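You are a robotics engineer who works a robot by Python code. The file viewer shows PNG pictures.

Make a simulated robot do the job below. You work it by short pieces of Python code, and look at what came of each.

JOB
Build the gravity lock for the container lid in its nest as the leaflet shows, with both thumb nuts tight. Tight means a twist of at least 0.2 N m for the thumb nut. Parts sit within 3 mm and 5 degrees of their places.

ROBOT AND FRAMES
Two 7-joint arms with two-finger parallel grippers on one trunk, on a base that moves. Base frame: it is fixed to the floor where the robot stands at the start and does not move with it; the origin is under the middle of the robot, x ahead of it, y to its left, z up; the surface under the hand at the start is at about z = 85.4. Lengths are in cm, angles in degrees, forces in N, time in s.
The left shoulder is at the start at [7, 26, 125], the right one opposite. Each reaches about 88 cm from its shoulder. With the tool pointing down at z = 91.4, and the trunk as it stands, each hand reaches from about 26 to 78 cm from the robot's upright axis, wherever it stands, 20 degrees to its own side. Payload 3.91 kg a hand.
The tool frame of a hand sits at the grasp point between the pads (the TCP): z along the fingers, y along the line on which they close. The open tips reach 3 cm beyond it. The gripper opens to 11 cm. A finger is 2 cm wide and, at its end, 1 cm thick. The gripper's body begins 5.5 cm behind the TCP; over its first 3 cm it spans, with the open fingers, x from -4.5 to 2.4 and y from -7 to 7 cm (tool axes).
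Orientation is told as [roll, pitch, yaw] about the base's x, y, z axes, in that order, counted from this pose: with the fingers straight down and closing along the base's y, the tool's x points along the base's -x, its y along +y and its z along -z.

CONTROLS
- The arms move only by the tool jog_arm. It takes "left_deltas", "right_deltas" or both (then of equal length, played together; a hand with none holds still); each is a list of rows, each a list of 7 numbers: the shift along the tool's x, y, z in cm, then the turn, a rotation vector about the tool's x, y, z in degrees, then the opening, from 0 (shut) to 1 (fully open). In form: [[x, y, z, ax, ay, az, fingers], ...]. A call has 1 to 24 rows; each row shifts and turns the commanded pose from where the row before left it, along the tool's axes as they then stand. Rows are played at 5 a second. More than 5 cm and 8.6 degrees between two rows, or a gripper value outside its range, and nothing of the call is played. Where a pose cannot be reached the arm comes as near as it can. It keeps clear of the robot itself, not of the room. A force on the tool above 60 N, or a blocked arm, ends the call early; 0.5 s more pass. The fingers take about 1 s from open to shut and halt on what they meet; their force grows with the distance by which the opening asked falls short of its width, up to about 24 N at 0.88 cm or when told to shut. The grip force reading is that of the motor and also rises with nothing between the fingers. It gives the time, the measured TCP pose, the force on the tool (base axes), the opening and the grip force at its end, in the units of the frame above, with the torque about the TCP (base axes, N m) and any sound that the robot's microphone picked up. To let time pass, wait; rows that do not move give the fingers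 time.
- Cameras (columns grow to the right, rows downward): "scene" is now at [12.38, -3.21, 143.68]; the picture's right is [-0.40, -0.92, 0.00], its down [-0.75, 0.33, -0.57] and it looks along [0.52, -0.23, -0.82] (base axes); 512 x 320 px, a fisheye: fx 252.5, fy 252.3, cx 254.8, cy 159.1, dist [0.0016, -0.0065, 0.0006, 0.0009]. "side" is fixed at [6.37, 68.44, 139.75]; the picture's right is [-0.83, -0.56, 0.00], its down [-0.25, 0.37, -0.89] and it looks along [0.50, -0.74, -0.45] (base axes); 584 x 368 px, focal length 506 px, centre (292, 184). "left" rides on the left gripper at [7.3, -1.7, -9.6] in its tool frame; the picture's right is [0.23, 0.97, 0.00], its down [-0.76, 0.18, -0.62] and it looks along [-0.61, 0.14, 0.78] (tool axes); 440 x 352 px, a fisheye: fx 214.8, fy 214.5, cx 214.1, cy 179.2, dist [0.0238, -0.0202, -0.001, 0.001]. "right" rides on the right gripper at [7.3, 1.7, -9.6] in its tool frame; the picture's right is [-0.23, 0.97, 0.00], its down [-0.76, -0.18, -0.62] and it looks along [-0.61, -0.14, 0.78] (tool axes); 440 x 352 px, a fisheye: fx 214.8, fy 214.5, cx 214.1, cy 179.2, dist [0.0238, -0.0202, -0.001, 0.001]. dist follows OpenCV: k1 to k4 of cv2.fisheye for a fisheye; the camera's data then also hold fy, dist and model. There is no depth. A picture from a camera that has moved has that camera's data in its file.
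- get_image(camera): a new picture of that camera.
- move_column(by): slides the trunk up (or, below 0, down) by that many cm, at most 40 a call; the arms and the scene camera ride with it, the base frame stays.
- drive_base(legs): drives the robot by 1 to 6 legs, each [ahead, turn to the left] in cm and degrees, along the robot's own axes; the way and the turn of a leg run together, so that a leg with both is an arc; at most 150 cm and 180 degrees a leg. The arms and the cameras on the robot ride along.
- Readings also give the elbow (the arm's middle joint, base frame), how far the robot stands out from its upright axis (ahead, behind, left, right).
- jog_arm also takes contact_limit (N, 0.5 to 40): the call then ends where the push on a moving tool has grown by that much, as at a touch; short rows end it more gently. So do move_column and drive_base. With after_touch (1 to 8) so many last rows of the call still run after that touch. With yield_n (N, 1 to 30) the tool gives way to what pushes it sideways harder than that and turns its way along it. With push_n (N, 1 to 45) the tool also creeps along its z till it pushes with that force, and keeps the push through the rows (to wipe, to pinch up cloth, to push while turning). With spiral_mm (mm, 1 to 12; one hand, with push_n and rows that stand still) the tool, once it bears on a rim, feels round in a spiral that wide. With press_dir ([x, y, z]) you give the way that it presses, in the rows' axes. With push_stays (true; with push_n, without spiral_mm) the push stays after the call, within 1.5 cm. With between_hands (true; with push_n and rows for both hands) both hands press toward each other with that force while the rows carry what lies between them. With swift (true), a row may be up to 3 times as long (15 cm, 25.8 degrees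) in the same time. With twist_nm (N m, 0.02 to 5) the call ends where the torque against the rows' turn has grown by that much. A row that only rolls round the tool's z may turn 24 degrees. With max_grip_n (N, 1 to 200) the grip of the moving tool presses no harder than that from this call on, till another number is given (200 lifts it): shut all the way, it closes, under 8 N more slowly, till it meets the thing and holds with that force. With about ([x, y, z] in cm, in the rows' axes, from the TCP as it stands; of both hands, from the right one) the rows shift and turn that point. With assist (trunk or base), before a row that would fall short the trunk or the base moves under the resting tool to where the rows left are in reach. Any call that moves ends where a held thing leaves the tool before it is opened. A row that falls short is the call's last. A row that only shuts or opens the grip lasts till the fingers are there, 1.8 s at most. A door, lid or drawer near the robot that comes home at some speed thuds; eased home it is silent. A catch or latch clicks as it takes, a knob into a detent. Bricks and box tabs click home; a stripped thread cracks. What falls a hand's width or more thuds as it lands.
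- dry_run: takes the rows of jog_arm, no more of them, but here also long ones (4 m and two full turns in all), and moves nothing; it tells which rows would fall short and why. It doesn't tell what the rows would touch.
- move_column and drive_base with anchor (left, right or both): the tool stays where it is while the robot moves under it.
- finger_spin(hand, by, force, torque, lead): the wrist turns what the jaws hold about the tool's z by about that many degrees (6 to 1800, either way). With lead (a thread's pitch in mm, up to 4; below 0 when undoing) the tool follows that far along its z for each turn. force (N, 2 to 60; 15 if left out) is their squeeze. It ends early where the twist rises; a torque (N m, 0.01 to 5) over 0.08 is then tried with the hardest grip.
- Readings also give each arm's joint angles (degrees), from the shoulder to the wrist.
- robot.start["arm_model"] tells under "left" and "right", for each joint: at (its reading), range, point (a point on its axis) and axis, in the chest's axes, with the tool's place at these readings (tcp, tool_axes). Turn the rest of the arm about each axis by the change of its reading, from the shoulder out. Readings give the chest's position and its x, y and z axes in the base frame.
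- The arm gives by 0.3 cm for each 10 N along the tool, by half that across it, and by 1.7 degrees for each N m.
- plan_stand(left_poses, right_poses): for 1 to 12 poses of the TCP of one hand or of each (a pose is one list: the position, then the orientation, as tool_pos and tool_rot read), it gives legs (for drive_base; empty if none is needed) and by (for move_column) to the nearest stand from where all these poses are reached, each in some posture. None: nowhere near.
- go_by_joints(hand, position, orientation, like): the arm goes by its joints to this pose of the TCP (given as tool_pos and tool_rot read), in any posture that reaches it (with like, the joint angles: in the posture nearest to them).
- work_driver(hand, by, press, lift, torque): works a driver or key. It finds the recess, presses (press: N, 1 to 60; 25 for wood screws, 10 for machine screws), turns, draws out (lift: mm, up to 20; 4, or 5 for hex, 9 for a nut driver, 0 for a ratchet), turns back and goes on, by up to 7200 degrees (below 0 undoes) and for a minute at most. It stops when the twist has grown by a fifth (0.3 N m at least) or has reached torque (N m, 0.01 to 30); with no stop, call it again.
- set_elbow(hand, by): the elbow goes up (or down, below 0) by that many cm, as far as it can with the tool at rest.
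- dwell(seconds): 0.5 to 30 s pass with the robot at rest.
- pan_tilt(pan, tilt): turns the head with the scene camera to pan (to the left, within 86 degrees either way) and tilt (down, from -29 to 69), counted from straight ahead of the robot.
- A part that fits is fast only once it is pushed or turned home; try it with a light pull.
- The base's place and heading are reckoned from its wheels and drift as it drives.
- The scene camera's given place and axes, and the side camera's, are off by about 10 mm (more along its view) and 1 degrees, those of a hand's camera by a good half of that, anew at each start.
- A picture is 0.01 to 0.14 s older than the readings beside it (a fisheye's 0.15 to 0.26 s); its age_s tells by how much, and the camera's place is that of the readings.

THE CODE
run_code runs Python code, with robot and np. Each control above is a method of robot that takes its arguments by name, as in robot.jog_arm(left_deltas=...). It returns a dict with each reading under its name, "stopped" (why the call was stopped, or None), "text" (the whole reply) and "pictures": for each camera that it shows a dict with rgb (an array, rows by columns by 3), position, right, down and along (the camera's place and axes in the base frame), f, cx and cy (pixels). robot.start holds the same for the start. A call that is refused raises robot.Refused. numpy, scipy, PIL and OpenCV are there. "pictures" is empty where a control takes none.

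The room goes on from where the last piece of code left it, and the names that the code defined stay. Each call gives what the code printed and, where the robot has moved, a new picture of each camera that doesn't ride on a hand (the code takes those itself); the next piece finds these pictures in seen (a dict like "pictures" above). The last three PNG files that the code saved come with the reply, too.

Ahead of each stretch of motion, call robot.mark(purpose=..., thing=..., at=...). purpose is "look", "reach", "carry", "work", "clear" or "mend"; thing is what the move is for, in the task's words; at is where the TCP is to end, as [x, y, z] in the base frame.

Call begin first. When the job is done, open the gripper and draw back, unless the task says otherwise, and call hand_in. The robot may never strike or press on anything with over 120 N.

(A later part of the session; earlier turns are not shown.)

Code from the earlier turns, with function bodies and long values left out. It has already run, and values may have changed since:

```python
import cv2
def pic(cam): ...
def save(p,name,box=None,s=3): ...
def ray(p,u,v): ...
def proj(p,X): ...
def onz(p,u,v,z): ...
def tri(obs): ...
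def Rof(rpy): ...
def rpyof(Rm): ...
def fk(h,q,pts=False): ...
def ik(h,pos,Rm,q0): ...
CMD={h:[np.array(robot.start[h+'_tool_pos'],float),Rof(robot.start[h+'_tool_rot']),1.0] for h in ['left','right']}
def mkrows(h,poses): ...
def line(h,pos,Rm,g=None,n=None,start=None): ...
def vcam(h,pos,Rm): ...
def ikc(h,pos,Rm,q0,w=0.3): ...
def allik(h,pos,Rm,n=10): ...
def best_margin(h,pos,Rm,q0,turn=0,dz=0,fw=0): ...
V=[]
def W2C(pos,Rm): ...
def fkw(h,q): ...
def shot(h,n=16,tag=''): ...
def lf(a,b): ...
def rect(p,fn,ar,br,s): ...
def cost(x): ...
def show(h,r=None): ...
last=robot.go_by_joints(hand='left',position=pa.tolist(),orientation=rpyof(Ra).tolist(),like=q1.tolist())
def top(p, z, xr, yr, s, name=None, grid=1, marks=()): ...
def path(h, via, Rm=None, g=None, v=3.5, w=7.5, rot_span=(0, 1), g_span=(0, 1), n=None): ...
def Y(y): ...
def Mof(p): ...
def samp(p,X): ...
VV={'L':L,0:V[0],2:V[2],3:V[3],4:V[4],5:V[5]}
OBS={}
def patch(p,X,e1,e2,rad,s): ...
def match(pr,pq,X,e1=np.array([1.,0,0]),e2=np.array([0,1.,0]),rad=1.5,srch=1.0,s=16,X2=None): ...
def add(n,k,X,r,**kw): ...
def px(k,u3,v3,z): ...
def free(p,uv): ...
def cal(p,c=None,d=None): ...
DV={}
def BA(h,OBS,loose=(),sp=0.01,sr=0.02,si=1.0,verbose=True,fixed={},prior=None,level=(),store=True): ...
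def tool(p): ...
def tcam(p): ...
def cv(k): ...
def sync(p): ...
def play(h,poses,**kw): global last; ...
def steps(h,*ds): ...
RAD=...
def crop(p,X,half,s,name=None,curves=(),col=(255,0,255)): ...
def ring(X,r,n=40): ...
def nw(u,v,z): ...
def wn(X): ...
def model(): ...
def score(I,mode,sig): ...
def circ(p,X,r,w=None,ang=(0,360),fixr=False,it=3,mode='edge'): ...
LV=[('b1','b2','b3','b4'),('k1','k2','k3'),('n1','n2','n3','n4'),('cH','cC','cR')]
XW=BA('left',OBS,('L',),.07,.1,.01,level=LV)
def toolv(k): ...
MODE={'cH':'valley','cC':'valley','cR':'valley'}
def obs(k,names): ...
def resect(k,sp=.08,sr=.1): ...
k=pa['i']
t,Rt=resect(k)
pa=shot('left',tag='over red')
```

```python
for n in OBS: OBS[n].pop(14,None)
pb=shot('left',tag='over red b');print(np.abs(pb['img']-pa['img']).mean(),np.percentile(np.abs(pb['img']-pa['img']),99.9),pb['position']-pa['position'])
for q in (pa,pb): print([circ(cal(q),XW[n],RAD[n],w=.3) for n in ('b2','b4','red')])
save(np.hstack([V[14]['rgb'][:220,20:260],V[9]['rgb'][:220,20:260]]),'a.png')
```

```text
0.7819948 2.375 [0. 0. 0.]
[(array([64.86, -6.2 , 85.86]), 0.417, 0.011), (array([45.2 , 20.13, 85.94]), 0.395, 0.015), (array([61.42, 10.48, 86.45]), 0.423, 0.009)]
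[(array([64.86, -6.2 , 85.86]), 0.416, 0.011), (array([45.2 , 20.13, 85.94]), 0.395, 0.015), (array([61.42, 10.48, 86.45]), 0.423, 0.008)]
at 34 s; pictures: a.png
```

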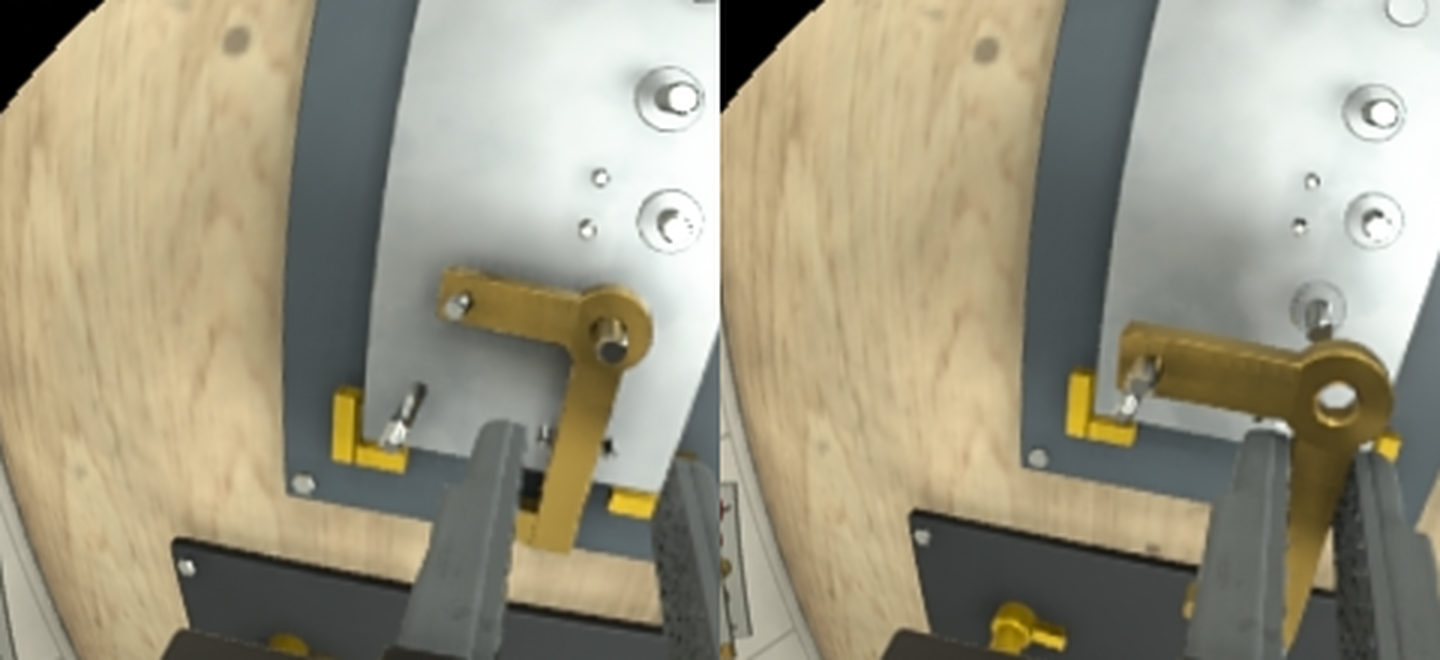

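```python
def coarse(p,X,r,mode='edge',ang=(0,360),rng_=0.45):
    X=np.array(X,float);angs=ang if isinstance(ang,list) else [ang]
    a=np.radians(np.concatenate([np.linspace(a0,a1,24,endpoint=False) for a0,a1 in angs]));U=np.stack([np.cos(a),np.sin(a),0*a],-1)
    g=np.arange(-rng_,rng_+.01,.05);O=np.array([(x,y,0) for x in g for y in g])
    def sm(rr):
        uv=proj(p,X+O[:,None]+U[None]*rr).astype(np.float32);return cv2.remap(p['img'],uv[...,0],uv[...,1],cv2.INTER_LINEAR)
    A,B,C=sm(r-.09),sm(r),sm(r+.09)
    if mode=='valley': sc=np.minimum(A-B,C-B).mean(2)
    elif mode=='edge': sc=np.linalg.norm(C-A,axis=2)
    elif callable(mode): sc=mode(C)-mode(A)
    else: sc=(C-A).mean(2)*(1 if mode=='up' else -1)
    return X+O[(np.sign(sc)*np.sqrt(np.abs(sc))).mean(1).argmax()]
def obs(k,names,quiet=True):
    VV[k]=V[k];p=cal(V[k]);out=[]
    for n in names:
        kw={}
        if isinstance(n,tuple): n,a=n;kw=dict(ang=a)
        m=MODE.get(n,'edge');X=coarse(p,XW[n],RAD[n],m,**kw)
        Xc,rr,e=circ(p,X,RAD[n],w=0.15,mode=m,fixr=bool(kw),**kw)
        good=abs(rr-RAD[n])<0.07
        if good: OBS.setdefault(n,{})[k]=proj(p,Xc)
        out.append(f"{n}:{(Xc-XW[n])[:2]} r{rr}{'' if good else ' BAD'}")
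    print(k,*out)
XW['wt']=np.array([62.05,13.62,87.45]);RAD.update(wt=1.8,cH=.86,cC=.86,cR=.86,n1=.39,rp=.24);MODE['wt']='down';XW['rp']=np.array([57.45,11.33,87.45]);MODE['rp']=lambda I:-I[...,1]
obs(14,['n1','b2','k3','cC','cR']);obs(16,['b1','b2','b4','red','green','l1','l2','k1','wt','rp'])
for k in (0,2,4): obs(k,['wt'])
for k in (4,5,6,8): obs(k,['rp'])
XW.update(BA('left',OBS,('L',),.08,.12,.01,level=LV))
def pw(): print({n:XW[n].round(2).tolist() for n in XW if n[:2]!='lf'})
pw();t,Rt=toolv(16);print(t,rpyof(Rt))
az=lambda d:np.degrees(np.arctan2(d[1],d[0]))
print(az(XW['red']-XW['wt']),az(XW['rp']-XW['red']),np.linalg.norm((XW['red']-XW['wt'])[:2]),np.linalg.norm((XW['red']-XW['rp'])[:2]),az(XW['cH']-XW['cR']))
```

```text
14 n1:[0.35 0.27] r0.409 b2:[0.56 0.48] r0.429 k3:[ 0.44 -0.18] r0.492 cC:[ 0.01 -0.  ] r0.894 cR:[ 0.02 -0.11] r0.886
16 b1:[ 0.19 -0.1 ] r0.41 b2:[-0.06 -0.04] r0.417 b4:[0.15 0.12] r0.394 red:[ 0.05 -0.01] r0.424 green:[0.03 0.01] r0.34 l1:[0.14 0.04] r0.351 l2:[0.11 0.06] r0.355 k1:[ 0.17 -0.15] r0.59 wt:[ 0.08 -0.01] r1.805 rp:[0.09 0.01] r0.198
0 wt:[-0.09 -0.  ] r1.776
2 wt:[-0.    0.15] r1.764
4 wt:[-0.06  0.13] r1.8
4 rp:[-0.    0.11] r0.212
5 rp:[-0.1   0.02] r0.202
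6 rp:[-0.02  0.05] r0.214
8 rp:[-0.02  0.07] r0.21
cost 91.7 cal [0.715, -0.396, -0.413, 0.097, 0.474, -0.415, 0.0, 0.0, 0.0, -0.001] sd [0.04, 0.04, 0.09, 0.06, 0.07, 0.11, 0.01, 0.01, 0.01, 0.01]
0 21 med px 0.05 max 0.38 b1 [-0.01 -0.02  0.    0.02 -0.13 -0.1 ]
10 5 med px 0.03 max 0.1 k3 [-0.   -0.02  0.2  -0.12 -0.03 -0.13]
11 5 med px 0.02 max 0.04 k3 [-0.04  0.07 -0.03 -0.06  0.05  0.01]
12 4 med px 0.05 max 0.09 n1 [-0.   -0.1  -0.04  0.04  0.   -0.06]
13 4 med px 0.03 max 0.08 k3 [ 0.03  0.02 -0.03  0.11  0.    0.03]
14 5 med px 0.06 max 0.09 n1 [-0.02  0.04 -0.51  0.05  0.11  0.03]
16 10 med px 0.06 max 0.25 red [-0.01 -0.01  0.05 -0.1  -0.02  0.43]
2 30 med px 0.02 max 0.18 l2 [-0.05  0.21 -0.03 -0.57  0.03 -0.  ]
3 23 med px 0.01 max 0.08 lf11 [ 0.04 -0.04  0.    0.07 -0.07 -0.02]
4 17 med px 0.09 max 0.37 cR [ 0.02 -0.03  0.08 -0.16 -0.04  0.01]
5 14 med px 0.04 max 0.23 hook [ 0.06  0.04 -0.05  0.02 -0.04 -0.01]
6 8 med px 0.04 max 0.3 cH [-0.01  0.   -0.05  0.11  0.03 -0.  ]
7 5 med px 0.02 max 0.05 n1 [-0.03 -0.03  0.04  0.03  0.01 -0.06]
8 8 med px 0.04 max 0.2 cR [-0.01 -0.05  0.04 -0.    0.04 -0.05]
9 6 med px 0.07 max 0.44 n1 [ 0.06  0.    0.1  -0.08 -0.1   0.39]
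L 22 med px 0.06 max 0.52 n1 [-0.04  0.32 -0.03 -0.2   0.03  0.13]
{'b1': [67.21, 17.92, 85.87], 'b2': [64.94, -6.19, 85.87], 'b3': [42.81, -4.08, 85.89], 'b4': [45.07, 20.0, 85.92], 'n1': [58.42, -11.44, 86.29], 'n4': [44.32, -10.01, 86.29], 'hook': [54.06, 0.46, 86.4], 'red': [61.38, 10.48, 86.42], 'green': [62.2, 3.9, 86.96], 'l1': [49.94, 17.63, 87.01], 'l2': [49.39, 11.23, 87.03], 'k1': [74.22, 18.73, 84.83], 'k2': [61.63, -30.59, 84.83], 'k3': [60.85, -26.28, 84.82], 'cH': [48.77, -18.5, 86.58], 'cC': [47.55, -21.57, 86.58], 'cR': [48.16, -24.87, 86.57], 'wt': [62.04, 13.63, 87.46], 'rp': [57.46, 11.31, 87.48]}
[62.1  13.64 94.14] [-0.09  0.43 33.22]
-101.86510013870742 168.02505325146973 3.21400292277986 4.008561999679355 84.59113286692192
at 34 s; pictures: none, as the robot has not moved
```

```python
def hold(poses,n=1,g=None):
    p,Rm,g0=poses[-1];return poses+[(p,Rm,g0 if g is None else g)]*n
CMD['left'][0]=t.copy()
play('left',hold(path('left',[(62.04,13.63,92),(62.04,13.63,89.42)],Y(-327),0.44,v=1.8)),contact_limit=6)
pa=shot('left',tag='red astride');k=pa['i'];obs(k,['b2','b4','red','green','l1','l2','rp']);t,Rt=resect(k,.15,.15)
save(pa,'a.png')
```

```text
t 36.1 stop: None | pos [62.13, 13.77, 89.45] rot [0.0, 0.3, 32.9] F [-0.1, -0.6, 0.7] T [-0.01, 0.01, -0.01] w 4.93 gf 0.1 
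   q [101.5, 51.2, -129.1, 101.9, -59.1, 1.4, -160.7] cmd [62.04 13.63 89.42] [ 0.  0. 33.] chest z 124.89 {"left joints allow a turn about the tool's z of": [10.0, -340.0]}
17 b2:[-0.   0.1] r0.4 b4:[-0.04 -0.13] r0.382 red:[-0.11 -0.02] r0.427 green:[-0.08  0.02] r0.334 l1:[-0.02 -0.13] r0.319 l2:[-0.01 -0.07] r0.343 rp:[-0.08 -0.06] r0.193
resect 17 d [ 0.03 -0.    0.09  0.11 -0.07 -0.21] res [ 0.07 -0.53 -0.19 -0.14 -0.19  0.15  0.1   0.11  0.14 -0.06  0.06 -0.14 -0.02  0.26] 
  tool [61.98 13.69 89.49] [-0.02  0.17 32.65]
at 36 s; pictures: scene, side, a.png
```

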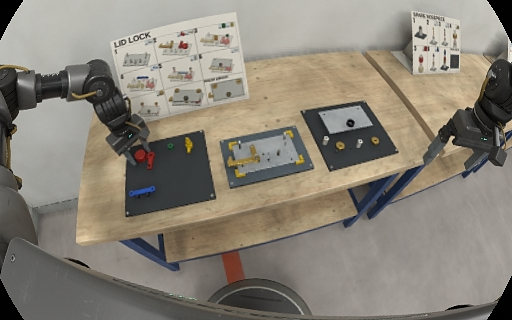

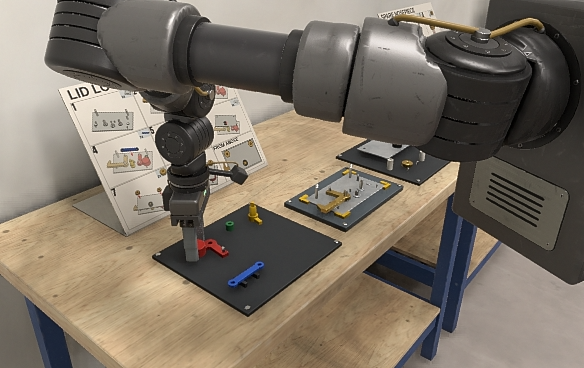

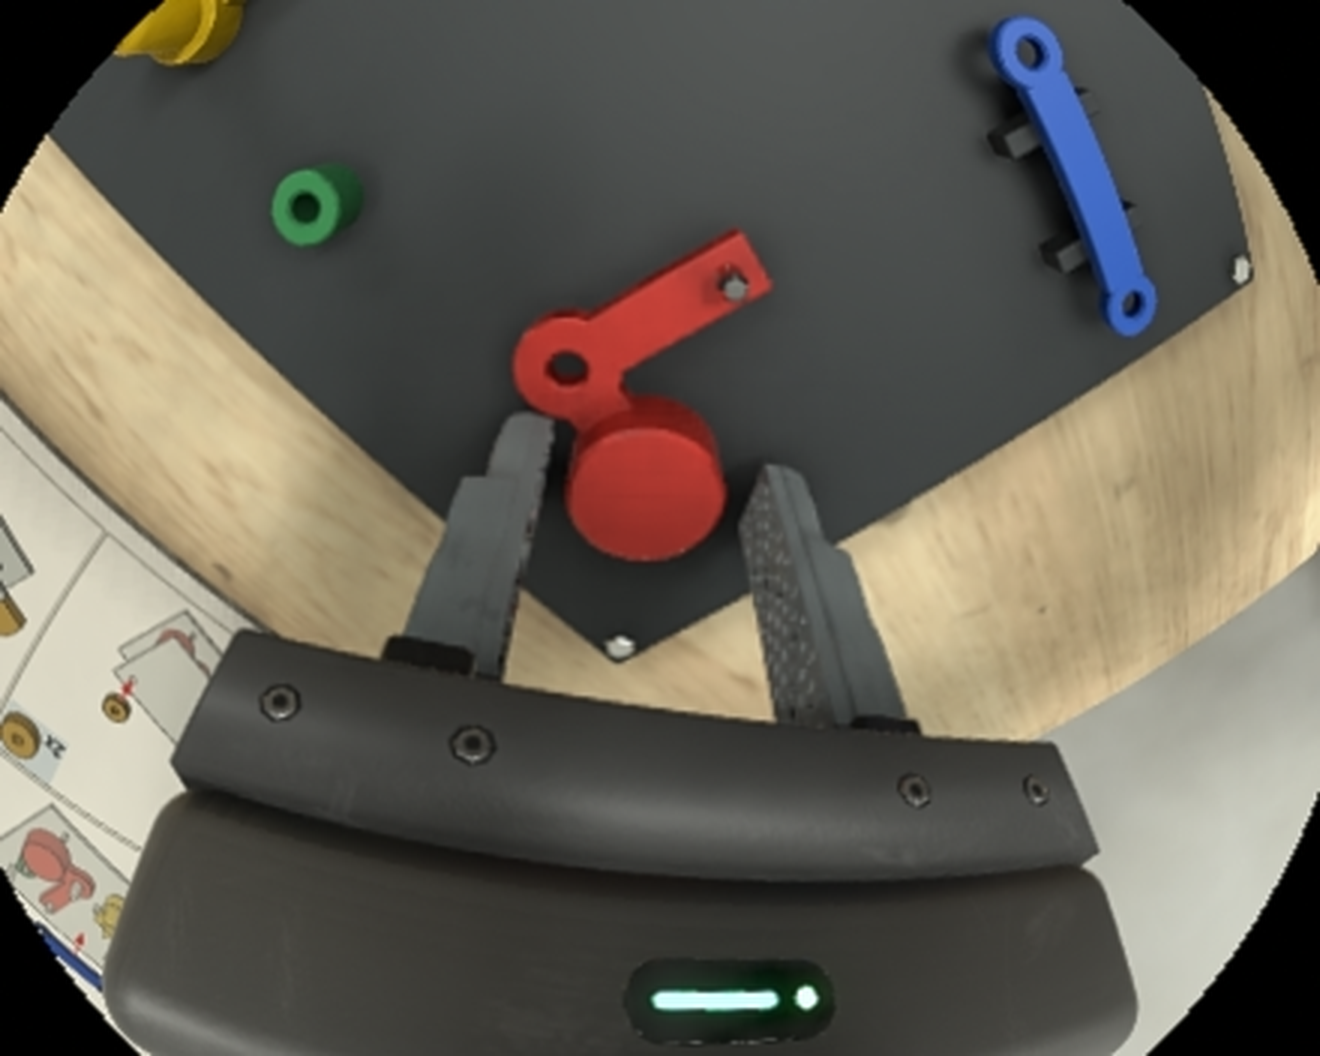

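```python
OBS['b2'].pop(17,None)
play('left',steps('left',(0,0,0,0.0)))
pa=shot('left',tag='red gripped');k=pa['i'];obs(k,['b4','green','l1','l2']);t,Rt=resect(k,.15,.15)
tc=tcam(pa);b0=Rt.T@(XW['red']-t);p0=Rt.T@(XW['rp']-t)
def fit(p,X,r,mode='edge',ang=(0,360),fixr=False,rng_=.45): return circ(p,coarse(p,X,r,mode,ang,rng_),r,w=.15,mode=mode,ang=ang,fixr=fixr)
print(b0,p0,fit(tc,b0,.43),fit(tc,p0,.21,lambda I:I[...,0]-I[...,1]))
assert 3.2<last['left_grip_width']<3.8
robot.mark(purpose="carry",thing="red weight lever",at=[47.86,-28.06,90.55])
play('left',hold(path('left',[(62.04,13.63,97),(52,-15,98),(47.86,-28.06,97),(47.86,-28.06,95.5)],(Y(-140.6),186.4),rot_span=(0.05,.97),w=8.4,v=3.5)))
pa=shot('left',tag='red hover');k=pa['i'];sync(pa);tc=tcam(pa)
print(fit(tc,b0,.43),fit(tc,p0,.21,lambda I:I[...,0]-I[...,1]))
save(pa,'a.png');top(cal(pa),86.6,(41,58),(-35,-16),65,'b.png',1)
ims=[np.array(top(tcam(V[j]),b0[2],(-2,7),(-4,3),80)) for j in (k-1,k)];save(np.hstack(ims),'c.png',s=1)
```

```text
t 37.1 stop: None | pos [62.1, 13.78, 89.43] rot [0.0, 0.2, 32.9] F [0.1, -0.1, 0.4] T [-0.02, -0.03, 0.02] w 3.47 gf 23.9 
   q [101.4, 51.2, -129.1, 101.9, -59.1, 1.3, -160.6] cmd [62.04 13.63 89.42] [ 0.  0. 33.] chest z 124.89 {'left_mean force': [0.12, 0.32, 0.42], 'right_mean force': [0.3, 0.03, -0.16], "left joints allow a turn about the tool's z of": [10.0, -340.0]}
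18 b4:[-0.11 -0.06] r0.404 green:[-0.05 -0.01] r0.334 l1:[-0.09 -0.05] r0.317 l2:[-0.08 -0.03] r0.34
resect 18 d [ 0.07 -0.   -0.01  0.09 -0.01 -0.15] res [-0.09  0.1   0.03 -0.    0.08  0.05 -0.04 -0.12] 
  tool [61.97 13.7  89.37] [-0.    0.17 32.71]
[ 2.22 -2.39  2.96] [5.08 0.43 1.91] (array([ 2.54, -2.07,  2.96]), 0.432, 0.006) (array([5.26, 0.89, 1.91]), 0.277, 0.014)
t 43.4 stop: None | pos [47.79, -27.82, 95.58] rot [-0.1, 0.0, -140.8] F [-0.3, 0.2, -1.8] T [-0.03, 0.04, 0.01] w 3.47 gf 23.5 
   q [97.8, -8.3, -112.8, 69.1, -70.2, 15.6, 55.7] cmd [ 47.86 -28.06  95.5 ] [   0.     0.  -140.6] chest z 125.11 {"left joints allow a turn about the tool's z of": [250.0, -120.0]}
tool [ 47.67 -28.02  95.44] [  -0.12    0.09 -140.77] minus cmd [-0.19  0.04 -0.06]
(array([ 2.54, -2.07,  2.96]), 0.418, 0.007) (array([5.28, 0.82, 1.91]), 0.326, 0.015)
at 43 s; pictures: scene, side, a.png, b.png, c.png
```

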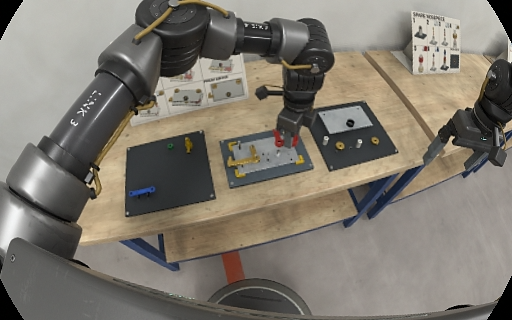

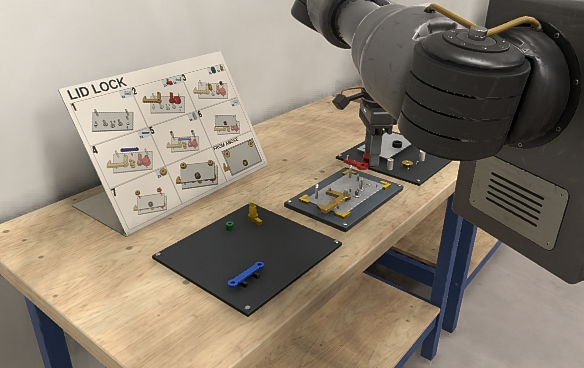

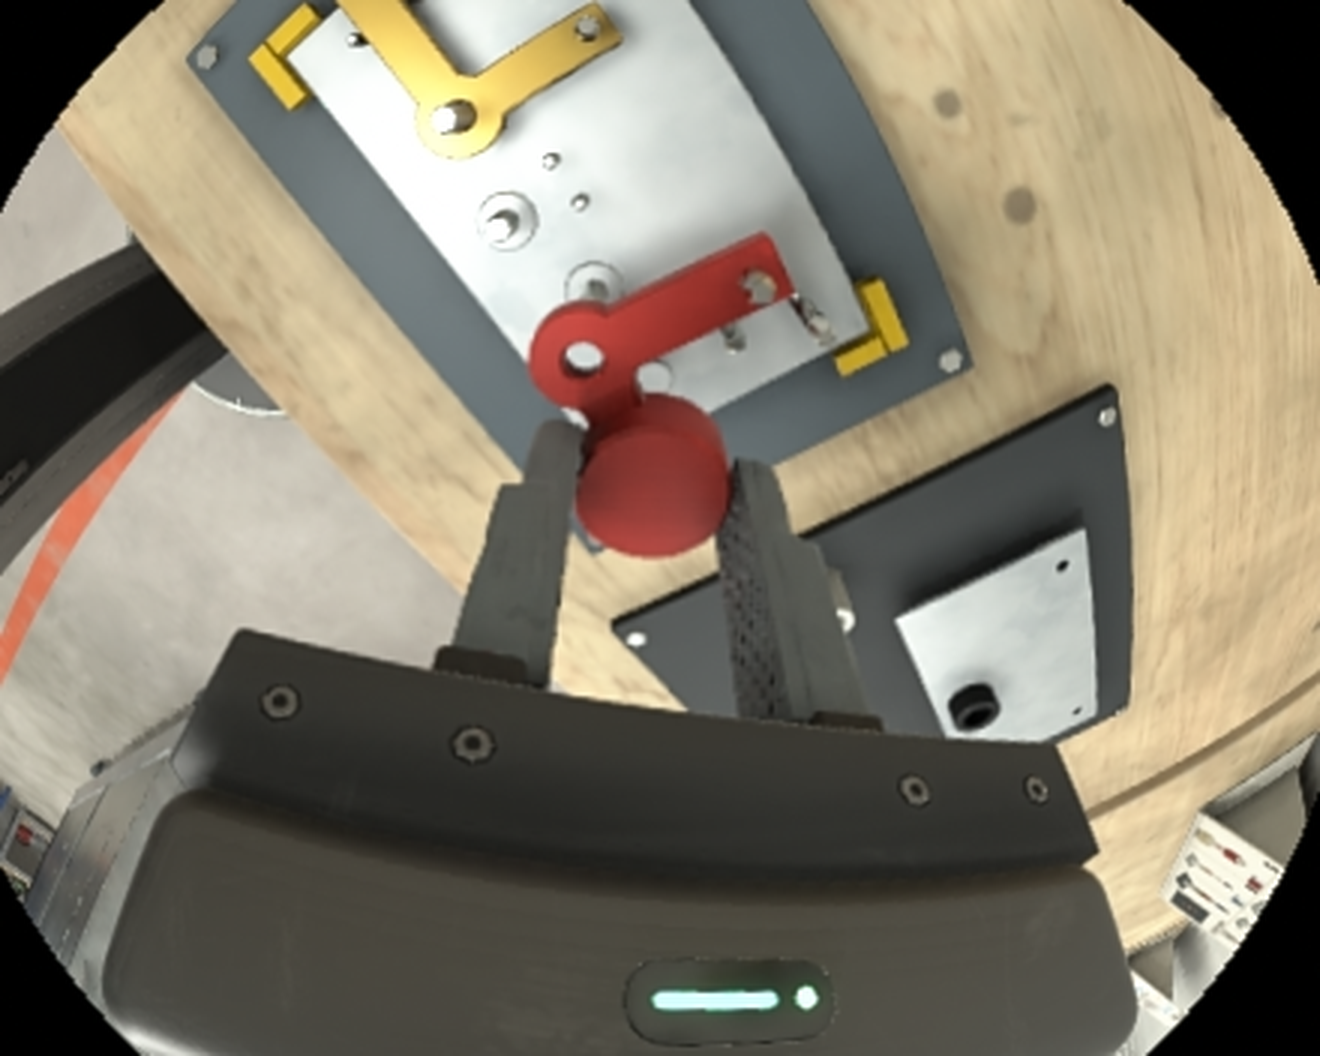

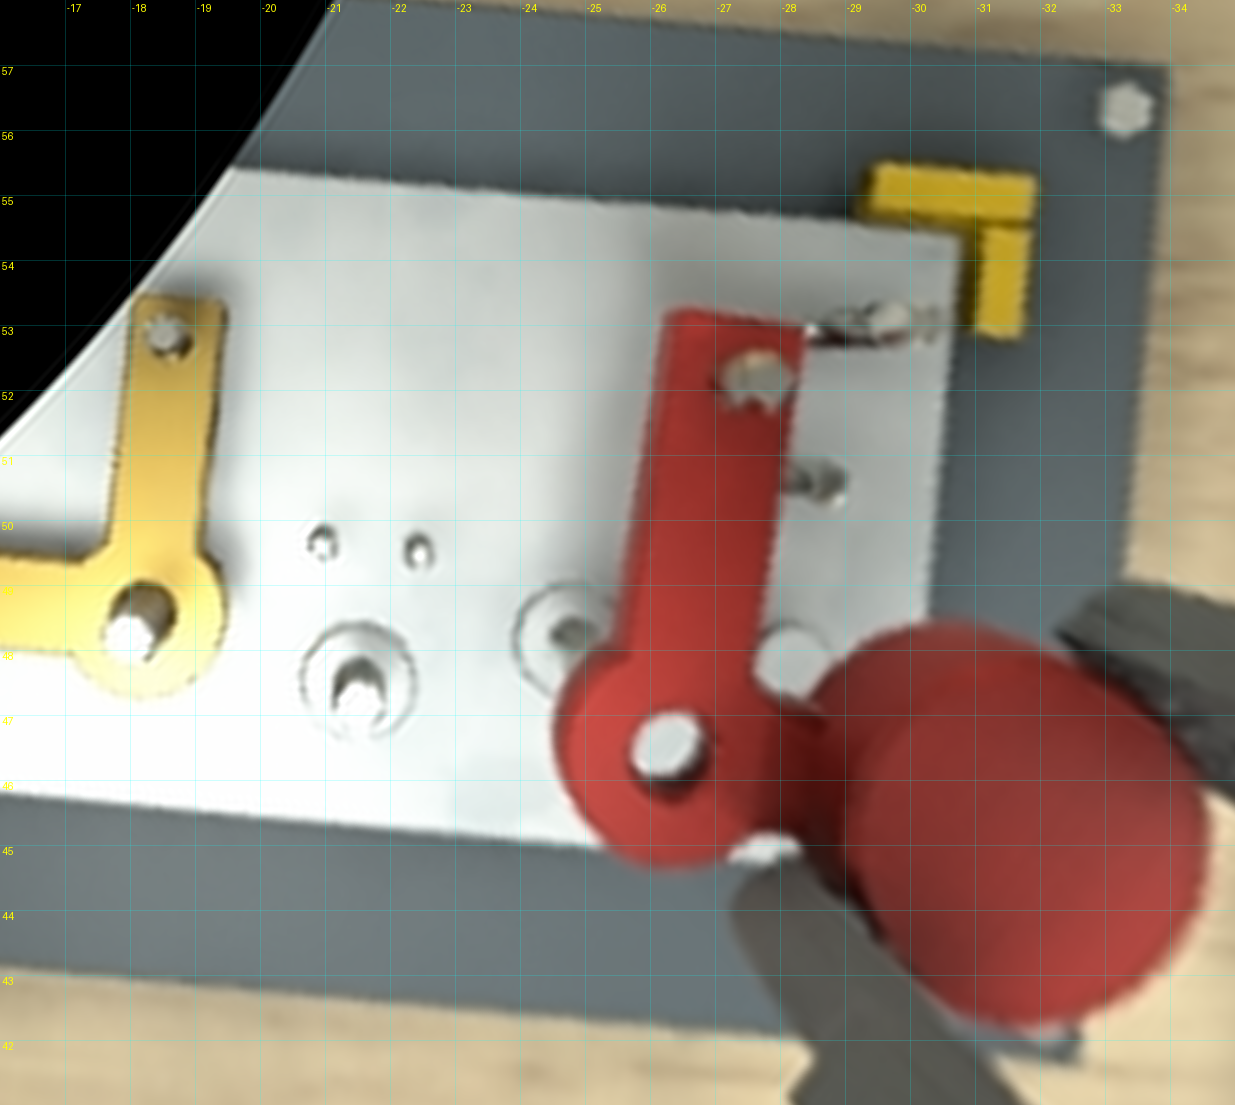

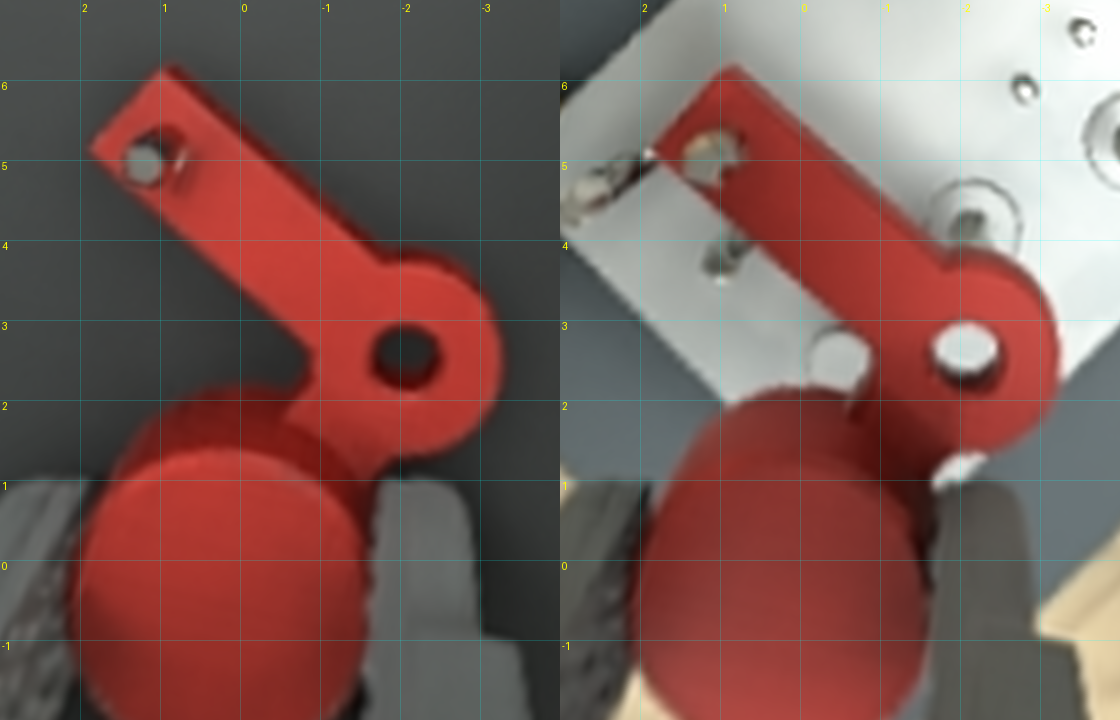

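```python
XW['n2']=np.array([56.35,-33.45,86.29]);RAD.update(n2=.39,n4=.39,n3=.39,k3=.46,hp=.21,hh=1.2)
XW['hp']=np.array([52.75,-18.85,88.55]);XW['hh']=np.array([48.77,-18.5,87.5])
obs(19,['n2','n4','k2','k3','cC',('cR',(-30,130))]);obs(4,['n2']);obs(0,['n2'])
XW.update(BA('left',OBS,('L',),.08,.15,.01,level=LV,verbose=False));pw()
t,Rt=toolv(19);print(t,rpyof(Rt),DV[19])
t18,R18=toolv(18);zb=(R18.T@(XW['red']-t18))[2];zp=(R18.T@(XW['rp']-t18))[2]
tc=tcam(V[18]);bR=fit(tc,[2.54,-2.07,zb],.43)[0];pR=fit(tc,[5.2,.95,zp],.21,lambda I:-I[...,1],rng_=.15);print(bR,pR,az(pR[0]-bR))
print(fit(tc,bR,1.2,'down',(-170,-20)))
psi=-5.4-180+az(pR[0]-bR);bR=bR+[0,0,.6]
tgt=XW['cR']-Y(psi)@bR;tgt[2]=89.15+bR[2];print(psi,tgt)
CMD['left'][0]=t.copy()
play('left',hold(path('left',[(*tgt[:2],94.3),tgt],Y(psi),v=1.2)))
pa=shot('left',tag='red low');k=pa['i'];obs(k,['n2','n4','k2','k3','cC']);t,Rt=resect(k,.15,.15)
print('bore',t+Rt@bR,'pin',XW['cR'],'arm az',az(Rt@(pR[0]-bR)))
save(pa,'a.png');crop(cv(k),XW['cR']+[0,0,2],30,14,'b.png',[ring(XW['cR'],.85),ring(XW['cR']+[0,0,2.2],.38)])
```

```text
19 n2:[ 0.03 -0.05] r0.398 n4:[-0.14 -0.09] r0.395 k2:[-0.02  0.06] r0.683 k3:[-0.01  0.06] r0.462 cC:[-0.05  0.07] r0.87 cR:[-0.01  0.08] r0.86
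4 n2:[0.05 0.16] r0.401
0 n2:[ 0.5  -0.01] r0.312 BAD
cost 97.2 cal [0.692, -0.38, -0.423, 0.107, 0.484, -0.376, 0.0, 0.0, 0.0, -0.001] sd [0.03, 0.03, 0.09, 0.06, 0.06, 0.1, 0.01, 0.01, 0.01, 0.01]
{'b1': [67.19, 17.92, 85.86], 'b2': [64.92, -6.19, 85.87], 'b3': [42.78, -4.08, 85.88], 'b4': [45.03, 20.01, 85.91], 'n1': [58.4, -11.44, 86.29], 'n4': [44.22, -10.11, 86.25], 'hook': [54.03, 0.45, 86.38], 'red': [61.36, 10.49, 86.39], 'green': [62.17, 3.9, 86.99], 'l1': [49.92, 17.64, 86.99], 'l2': [49.35, 11.24, 87.01], 'k1': [74.2, 18.73, 84.83], 'k2': [61.6, -30.58, 84.82], 'k3': [60.83, -26.26, 84.82], 'cH': [48.75, -18.49, 86.58], 'cC': [47.54, -21.55, 86.59], 'cR': [48.14, -24.85, 86.57], 'wt': [62.02, 13.63, 87.45], 'rp': [57.44, 11.32, 87.46], 'n2': [56.37, -33.55, 86.28], 'hp': [52.75, -18.85, 88.55], 'hh': [48.77, -18.5, 87.5]}
[ 47.7  -28.03  95.41] [  -0.14    0.05 -140.84] [ 0.04 -0.02 -0.03 -0.01  0.04 -0.07]
[ 2.51 -2.06  2.99] (array([5.17, 0.96, 1.93]), 0.207, 0.006) 48.627865168407325
(array([ 2.47, -2.05,  2.99]), 1.209, 0.006)
-136.77213483159267 [ 47.73 -28.07  92.74]
t 44.4 stop: None | pos [47.9, -27.92, 92.86] rot [0.2, 0.2, -136.6] F [-0.3, -0.4, -1.2] T [-0.04, 0.0, -0.01] w 3.47 gf 23.6 
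   q [94.6, -8.6, -113.3, 67.5, -69.2, 13.0, 58.8] cmd [ 47.73 -28.07  92.74] [   0.      0.   -136.77] chest z 124.9 {"left joints allow a turn about the tool's z of": [250.0, -120.0]}
20 n2:[-0.01  0.27] r0.406 n4:[-0.11 -0.08] r0.393 k2:[-0.01  0.29] r0.683 k3:[-0.05  0.28] r0.466 cC:[-0.06  0.15] r0.853
resect 20 d [ 0.23 -0.24  0.14  0.19  0.42 -0.59] res [-0.15 -0.23 -0.03  0.04 -0.2   0.12  0.11  0.08  0.13 -0.07] 
  tool [ 47.71 -28.09  92.95] [  -0.25   -0.12 -137.35]
bore [ 48.14 -24.87  89.37] pin [ 48.14 -24.85  86.57] arm az -6.004157454793085
crop origin 165 82 scale 14
at 44 s; pictures: scene, side, a.png, b.png
```

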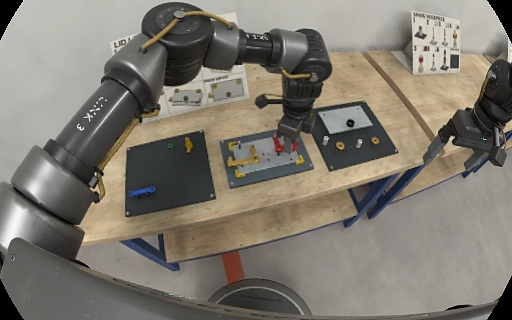

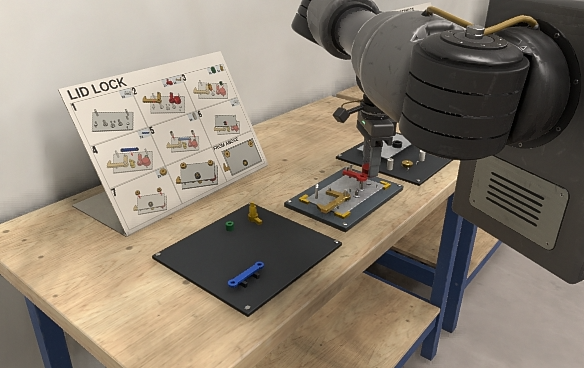

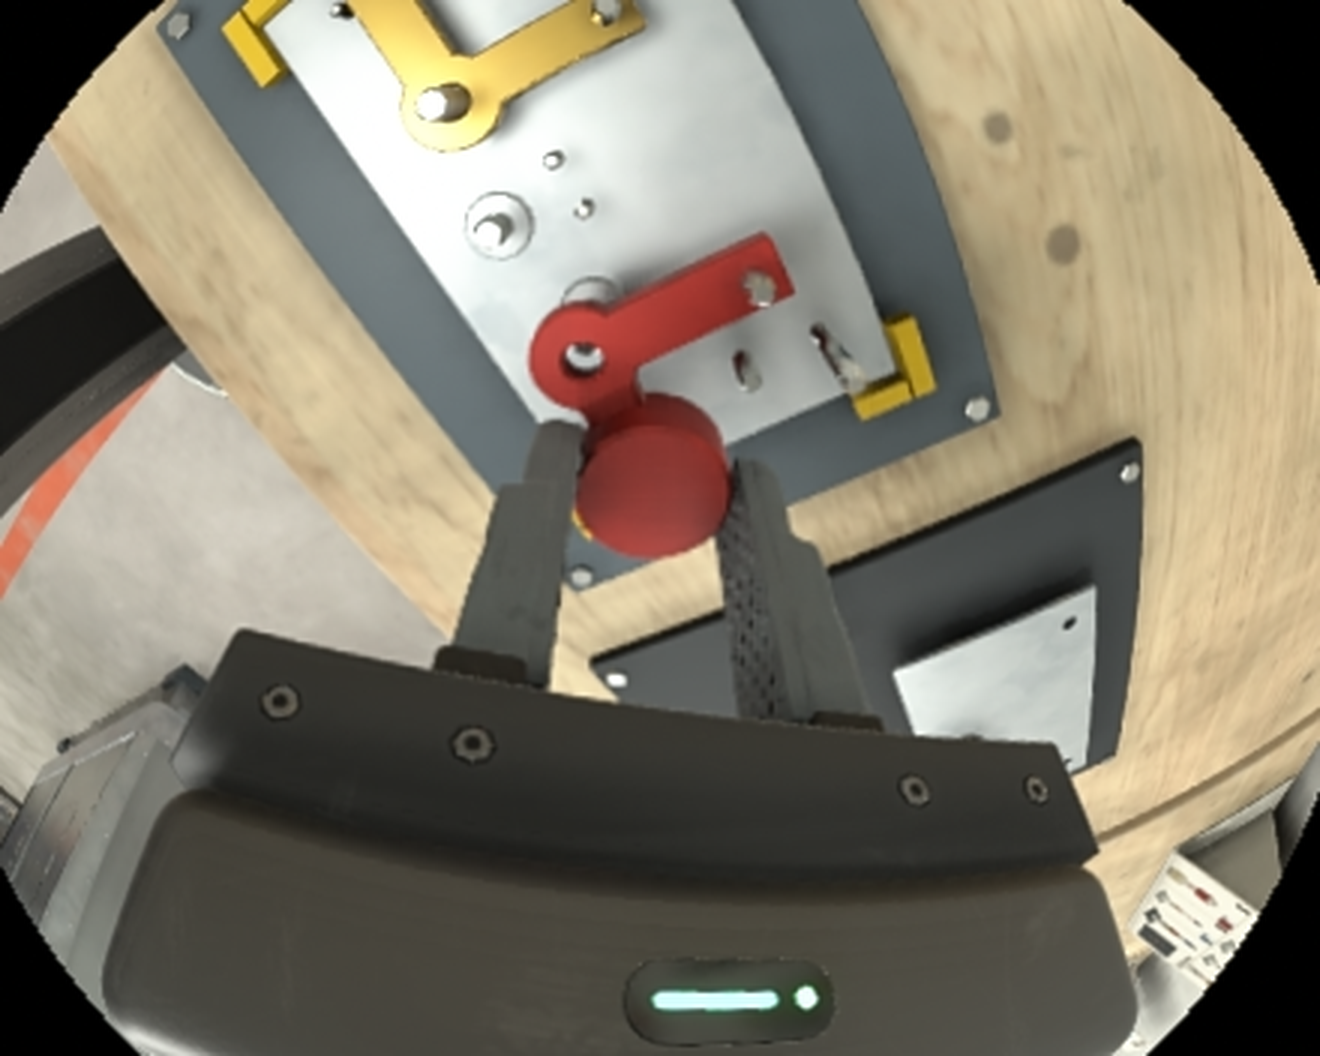

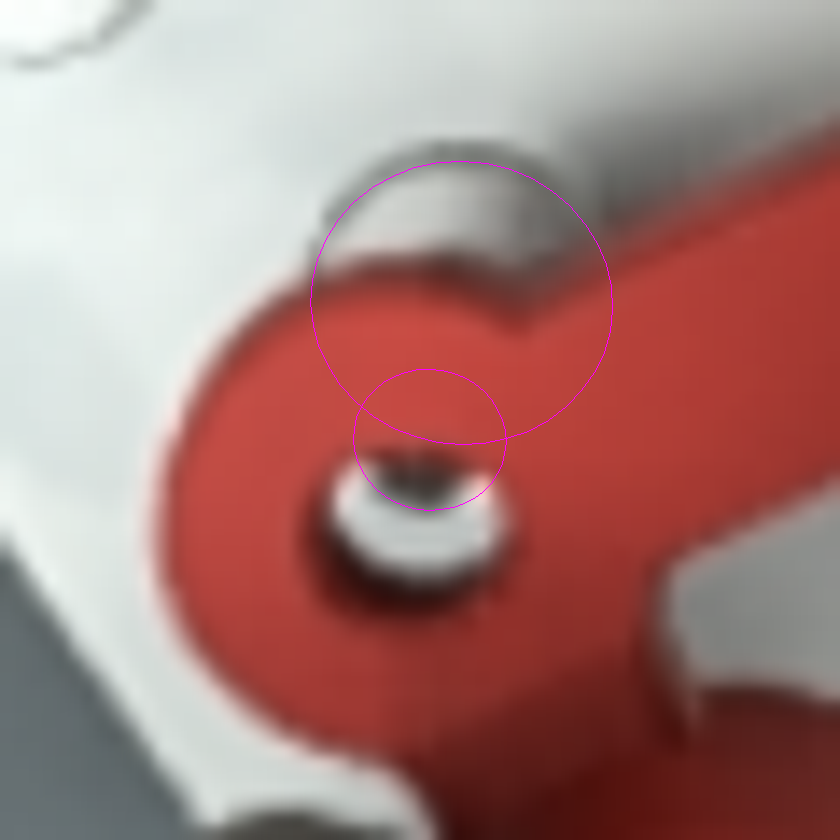

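```python
XW['n3']=XW['n2']+XW['n4']-XW['n1']
play('left',steps('left',(0,0,-.12),(0,0,-.06),(0,0,-.02),(0,0,0)))
pa=shot('left',tag='red low2');k=pa['i'];obs(k,['n2','n3','n4','k2','k3','cC']);t,Rt=resect(k,.15,.15)
e=XW['cR']-(t+Rt@bR);print('bore',t+Rt@bR,'err',e,'arm az',az(Rt@(pR[0]-bR)))
crop(cv(k),XW['cR']+[0,0,2],30,14,'b.png',[ring(XW['cR'],.85),ring(XW['cR']+[0,0,2.2],.38)])
if np.hypot(*e[:2])<0.2:
    dz=(t+Rt@bR)[2]-86.9
    play('left',steps('left',(e[0],e[1],-.08),(0,0,-.15),(0,0,-.17),*[(0,0,-(dz-.6)/5)]*5,*[(0,0,-.09)]*4),contact_limit=5)
    pa=shot('left',tag='red seated');k=pa['i'];obs(k,['n2','k2','k3','cC']);t,Rt=resect(k,.15,.15)
    print('bore',t+Rt@bR,'arm az',az(Rt@(pR[0]-bR)))
save(pa,'a.png')
```

```text
t 45.5 stop: None | pos [47.87, -27.92, 92.67] rot [0.1, 0.2, -136.6] F [-0.7, 0.3, -2.0] T [0.02, 0.0, 0.0] w 3.47 gf 23.8 
   q [94.4, -8.8, -113.6, 66.8, -69.2, 13.1, 58.5] cmd [ 47.73 -28.07  92.54] [   0.      0.   -136.77] chest z 124.9 {"left joints allow a turn about the tool's z of": [250.0, -120.0]}
21 n2:[-0.06  0.14] r0.407 n3:[-0.09  0.07] r0.369 n4:[-0.04  0.07] r0.399 k2:[-0.07  0.13] r0.681 k3:[-0.04  0.11] r0.467 cC:[-0.04  0.11] r0.863
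resect 21 d [ 0.02 -0.14  0.03  0.11 -0.11 -0.03] res [-0.08 -0.12  0.05  0.05 -0.27  0.01 -0.05  0.1   0.16  0.12  0.12 -0.27] 
  tool [ 47.79 -28.1   92.52] [   0.09    0.27 -136.72]
bore [ 48.21 -24.87  88.95] err [-0.07  0.02 -2.37] arm az -5.404676004306964
crop origin 164 85 scale 14
t 48.1 stop: None | pos [47.78, -27.87, 90.66] rot [-0.1, 0.2, -136.7] F [2.6, 1.7, 2.6] T [0.06, -0.12, -0.05] w 3.47 gf 23.1 
   q [92.1, -9.6, -114.7, 64.7, -68.1, 12.4, 57.3] cmd [ 47.66 -28.04  90.33] [   0.      0.   -136.77] chest z 124.98 {"left joints allow a turn about the tool's z of": [250.0, -120.0]}
22 n2:[-0.07 -0.08] r0.418 k2:[-0.03 -0.08] r0.683 k3:[-0.01 -0.04] r0.487 cC:[-0.11 -0.02] r0.871
resect 22 d [ 0.1   0.04 -0.09 -0.08  0.08  0.02] res [-0.01 -0.1  -0.1   0.19 -0.04 -0.06  0.16  0.01] 
  tool [ 47.75 -28.07  90.45] [  -0.24   -0.04 -136.85]
bore [ 48.16 -24.84  86.87] arm az -5.525712571506081
at 48 s; pictures: scene, side, b.png, a.png
```

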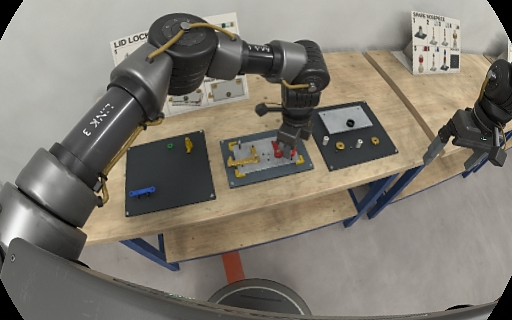

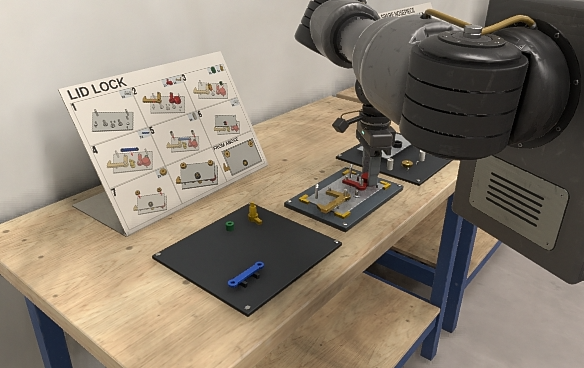

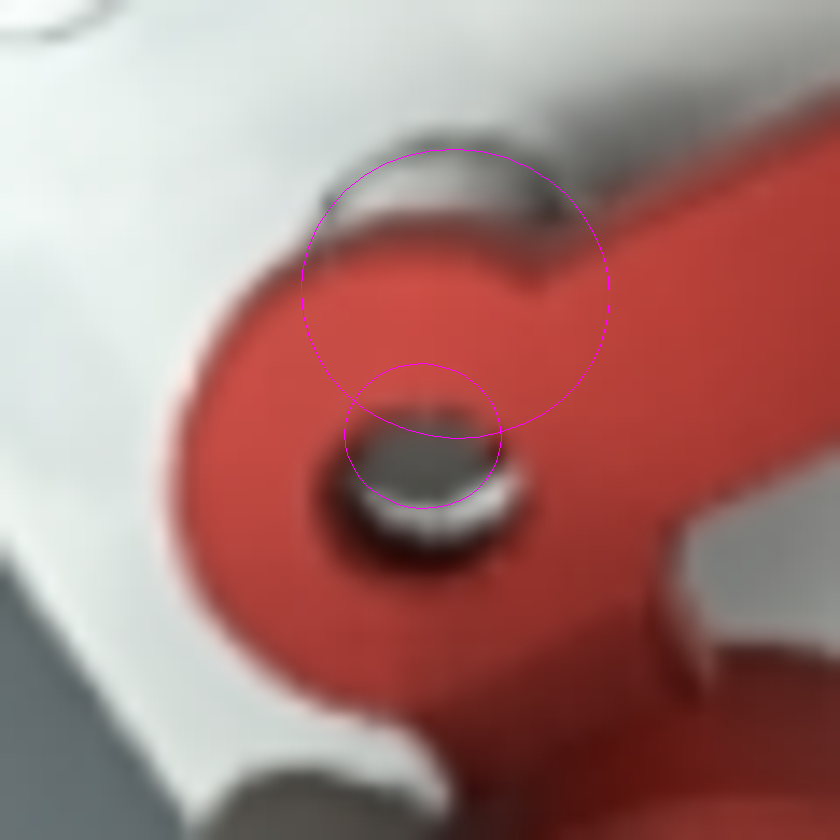

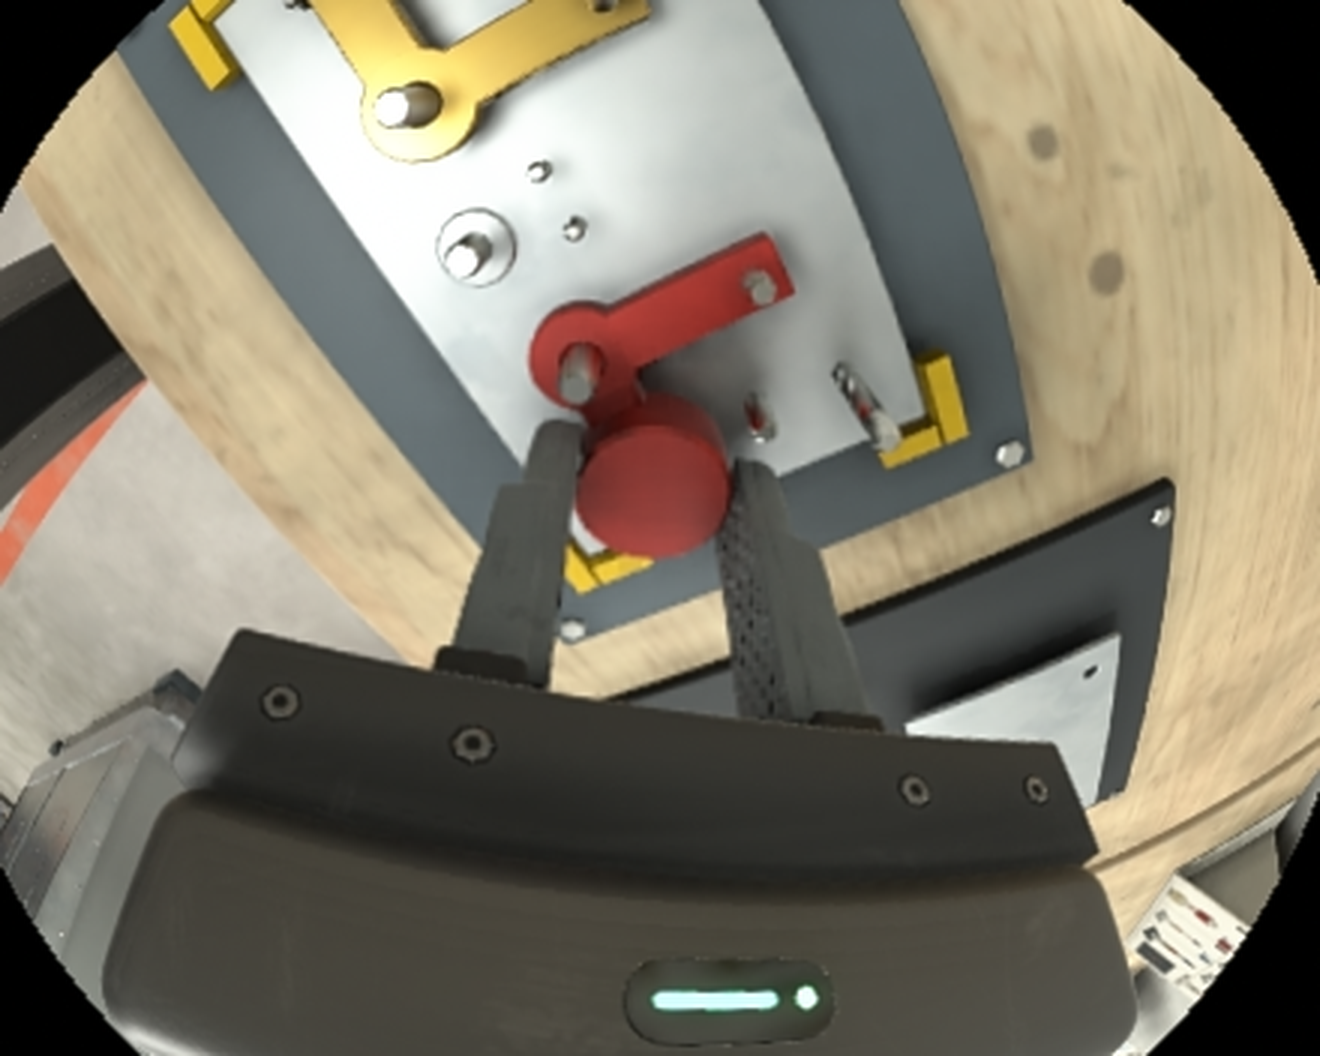

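```python
robot.mark(purpose="clear",thing="red weight lever",at=[47.75,-28.07,94.5])
play('left',steps('left',(.04,0,.1,.34),(.02,0,0,.38),(0,0,0.1,.4),(0,0,1,.4),(0,0,1.8,.4),(0,0,1.0,.4),(0,0,.2,.4)))
pa=shot('left',tag='red released');k=pa['i'];obs(k,['n2','n3','n4','k2','k3','cC']);t,Rt=resect(k,.3,.15)
top(cv(k),87.48,(43,56),(-32,-14),70,'a.png',1)
robot.mark(purpose="reach",thing="green buffer",at=[62.5,3.87,88.9])
play('left',hold(path('left',[(49,-25,98),(61,1,98),(62.5,3.87,93.5)],Y(-185.4),0.28,v=4)))
pa=shot('left',tag='over green');k=pa['i'];obs(k,['b1','b2','green','l1','l2']);t,Rt=resect(k,.3,.2);save(pa,'b.png')
```

```text
t 50.0 stop: None | pos [47.8, -28.0, 94.73] rot [0.1, 0.3, -136.8] F [-0.1, -0.1, 0.0] T [0.03, -0.04, -0.02] w 4.45 gf 0.0 
   q [96.1, -8.6, -111.8, 67.5, -71.2, 14.1, 58.4] cmd [ 47.72 -28.04  94.53] [   0.      0.   -136.77] chest z 124.98 {"left joints allow a turn about the tool's z of": [250.0, -120.0]}
23 n2:[0.09 0.12] r0.388 n3:[-0.04  0.04] r0.365 n4:[-0.    0.22] r0.385 k2:[0.1  0.15] r0.683 k3:[0.11 0.15] r0.469 cC:[0.03 0.17] r0.874
resect 23 d [-0.1  -0.21 -0.1   0.1  -0.15 -0.06] res [-0.06 -0.07  0.04  0.06 -0.17 -0.04 -0.01  0.1   0.14  0.13  0.04 -0.3 ] 
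  tool [ 47.68 -28.17  94.36] [  -0.11    0.41 -136.92]
t 52.7 stop: None | pos [62.67, 3.89, 93.55] rot [0.1, 0.0, 174.6] F [0.1, -0.4, 0.5] T [0.0, -0.04, 0.0] w 3.31 gf 0.1 
   q [103.0, 38.5, -124.0, 97.1, -63.2, 7.0, -10.3] cmd [62.5   3.87 93.5 ] [  0.    0.  174.6] chest z 124.95 {"left joints allow a turn about the tool's z of": [170.0, -180.0]}
24 b1:[-0.05 -0.02] r0.411 b2:[-0.03 -0.17] r0.374 green:[-0.04 -0.08] r0.347 l1:[ 0.44 -0.31] r0.281 l2:[0.43 0.19] r0.407
resect 24 d [ 0.44  0.02 -0.23  0.2   1.47  0.06] res [-0.06 -0.56 -0.2   0.13 -0.13 -0.11  0.07  0.05  2.86  0.38] 
  tool [62.82  3.91 93.46] [  0.02  -1.55 174.58]
at 53 s; pictures: scene, side, a.png, b.png
```

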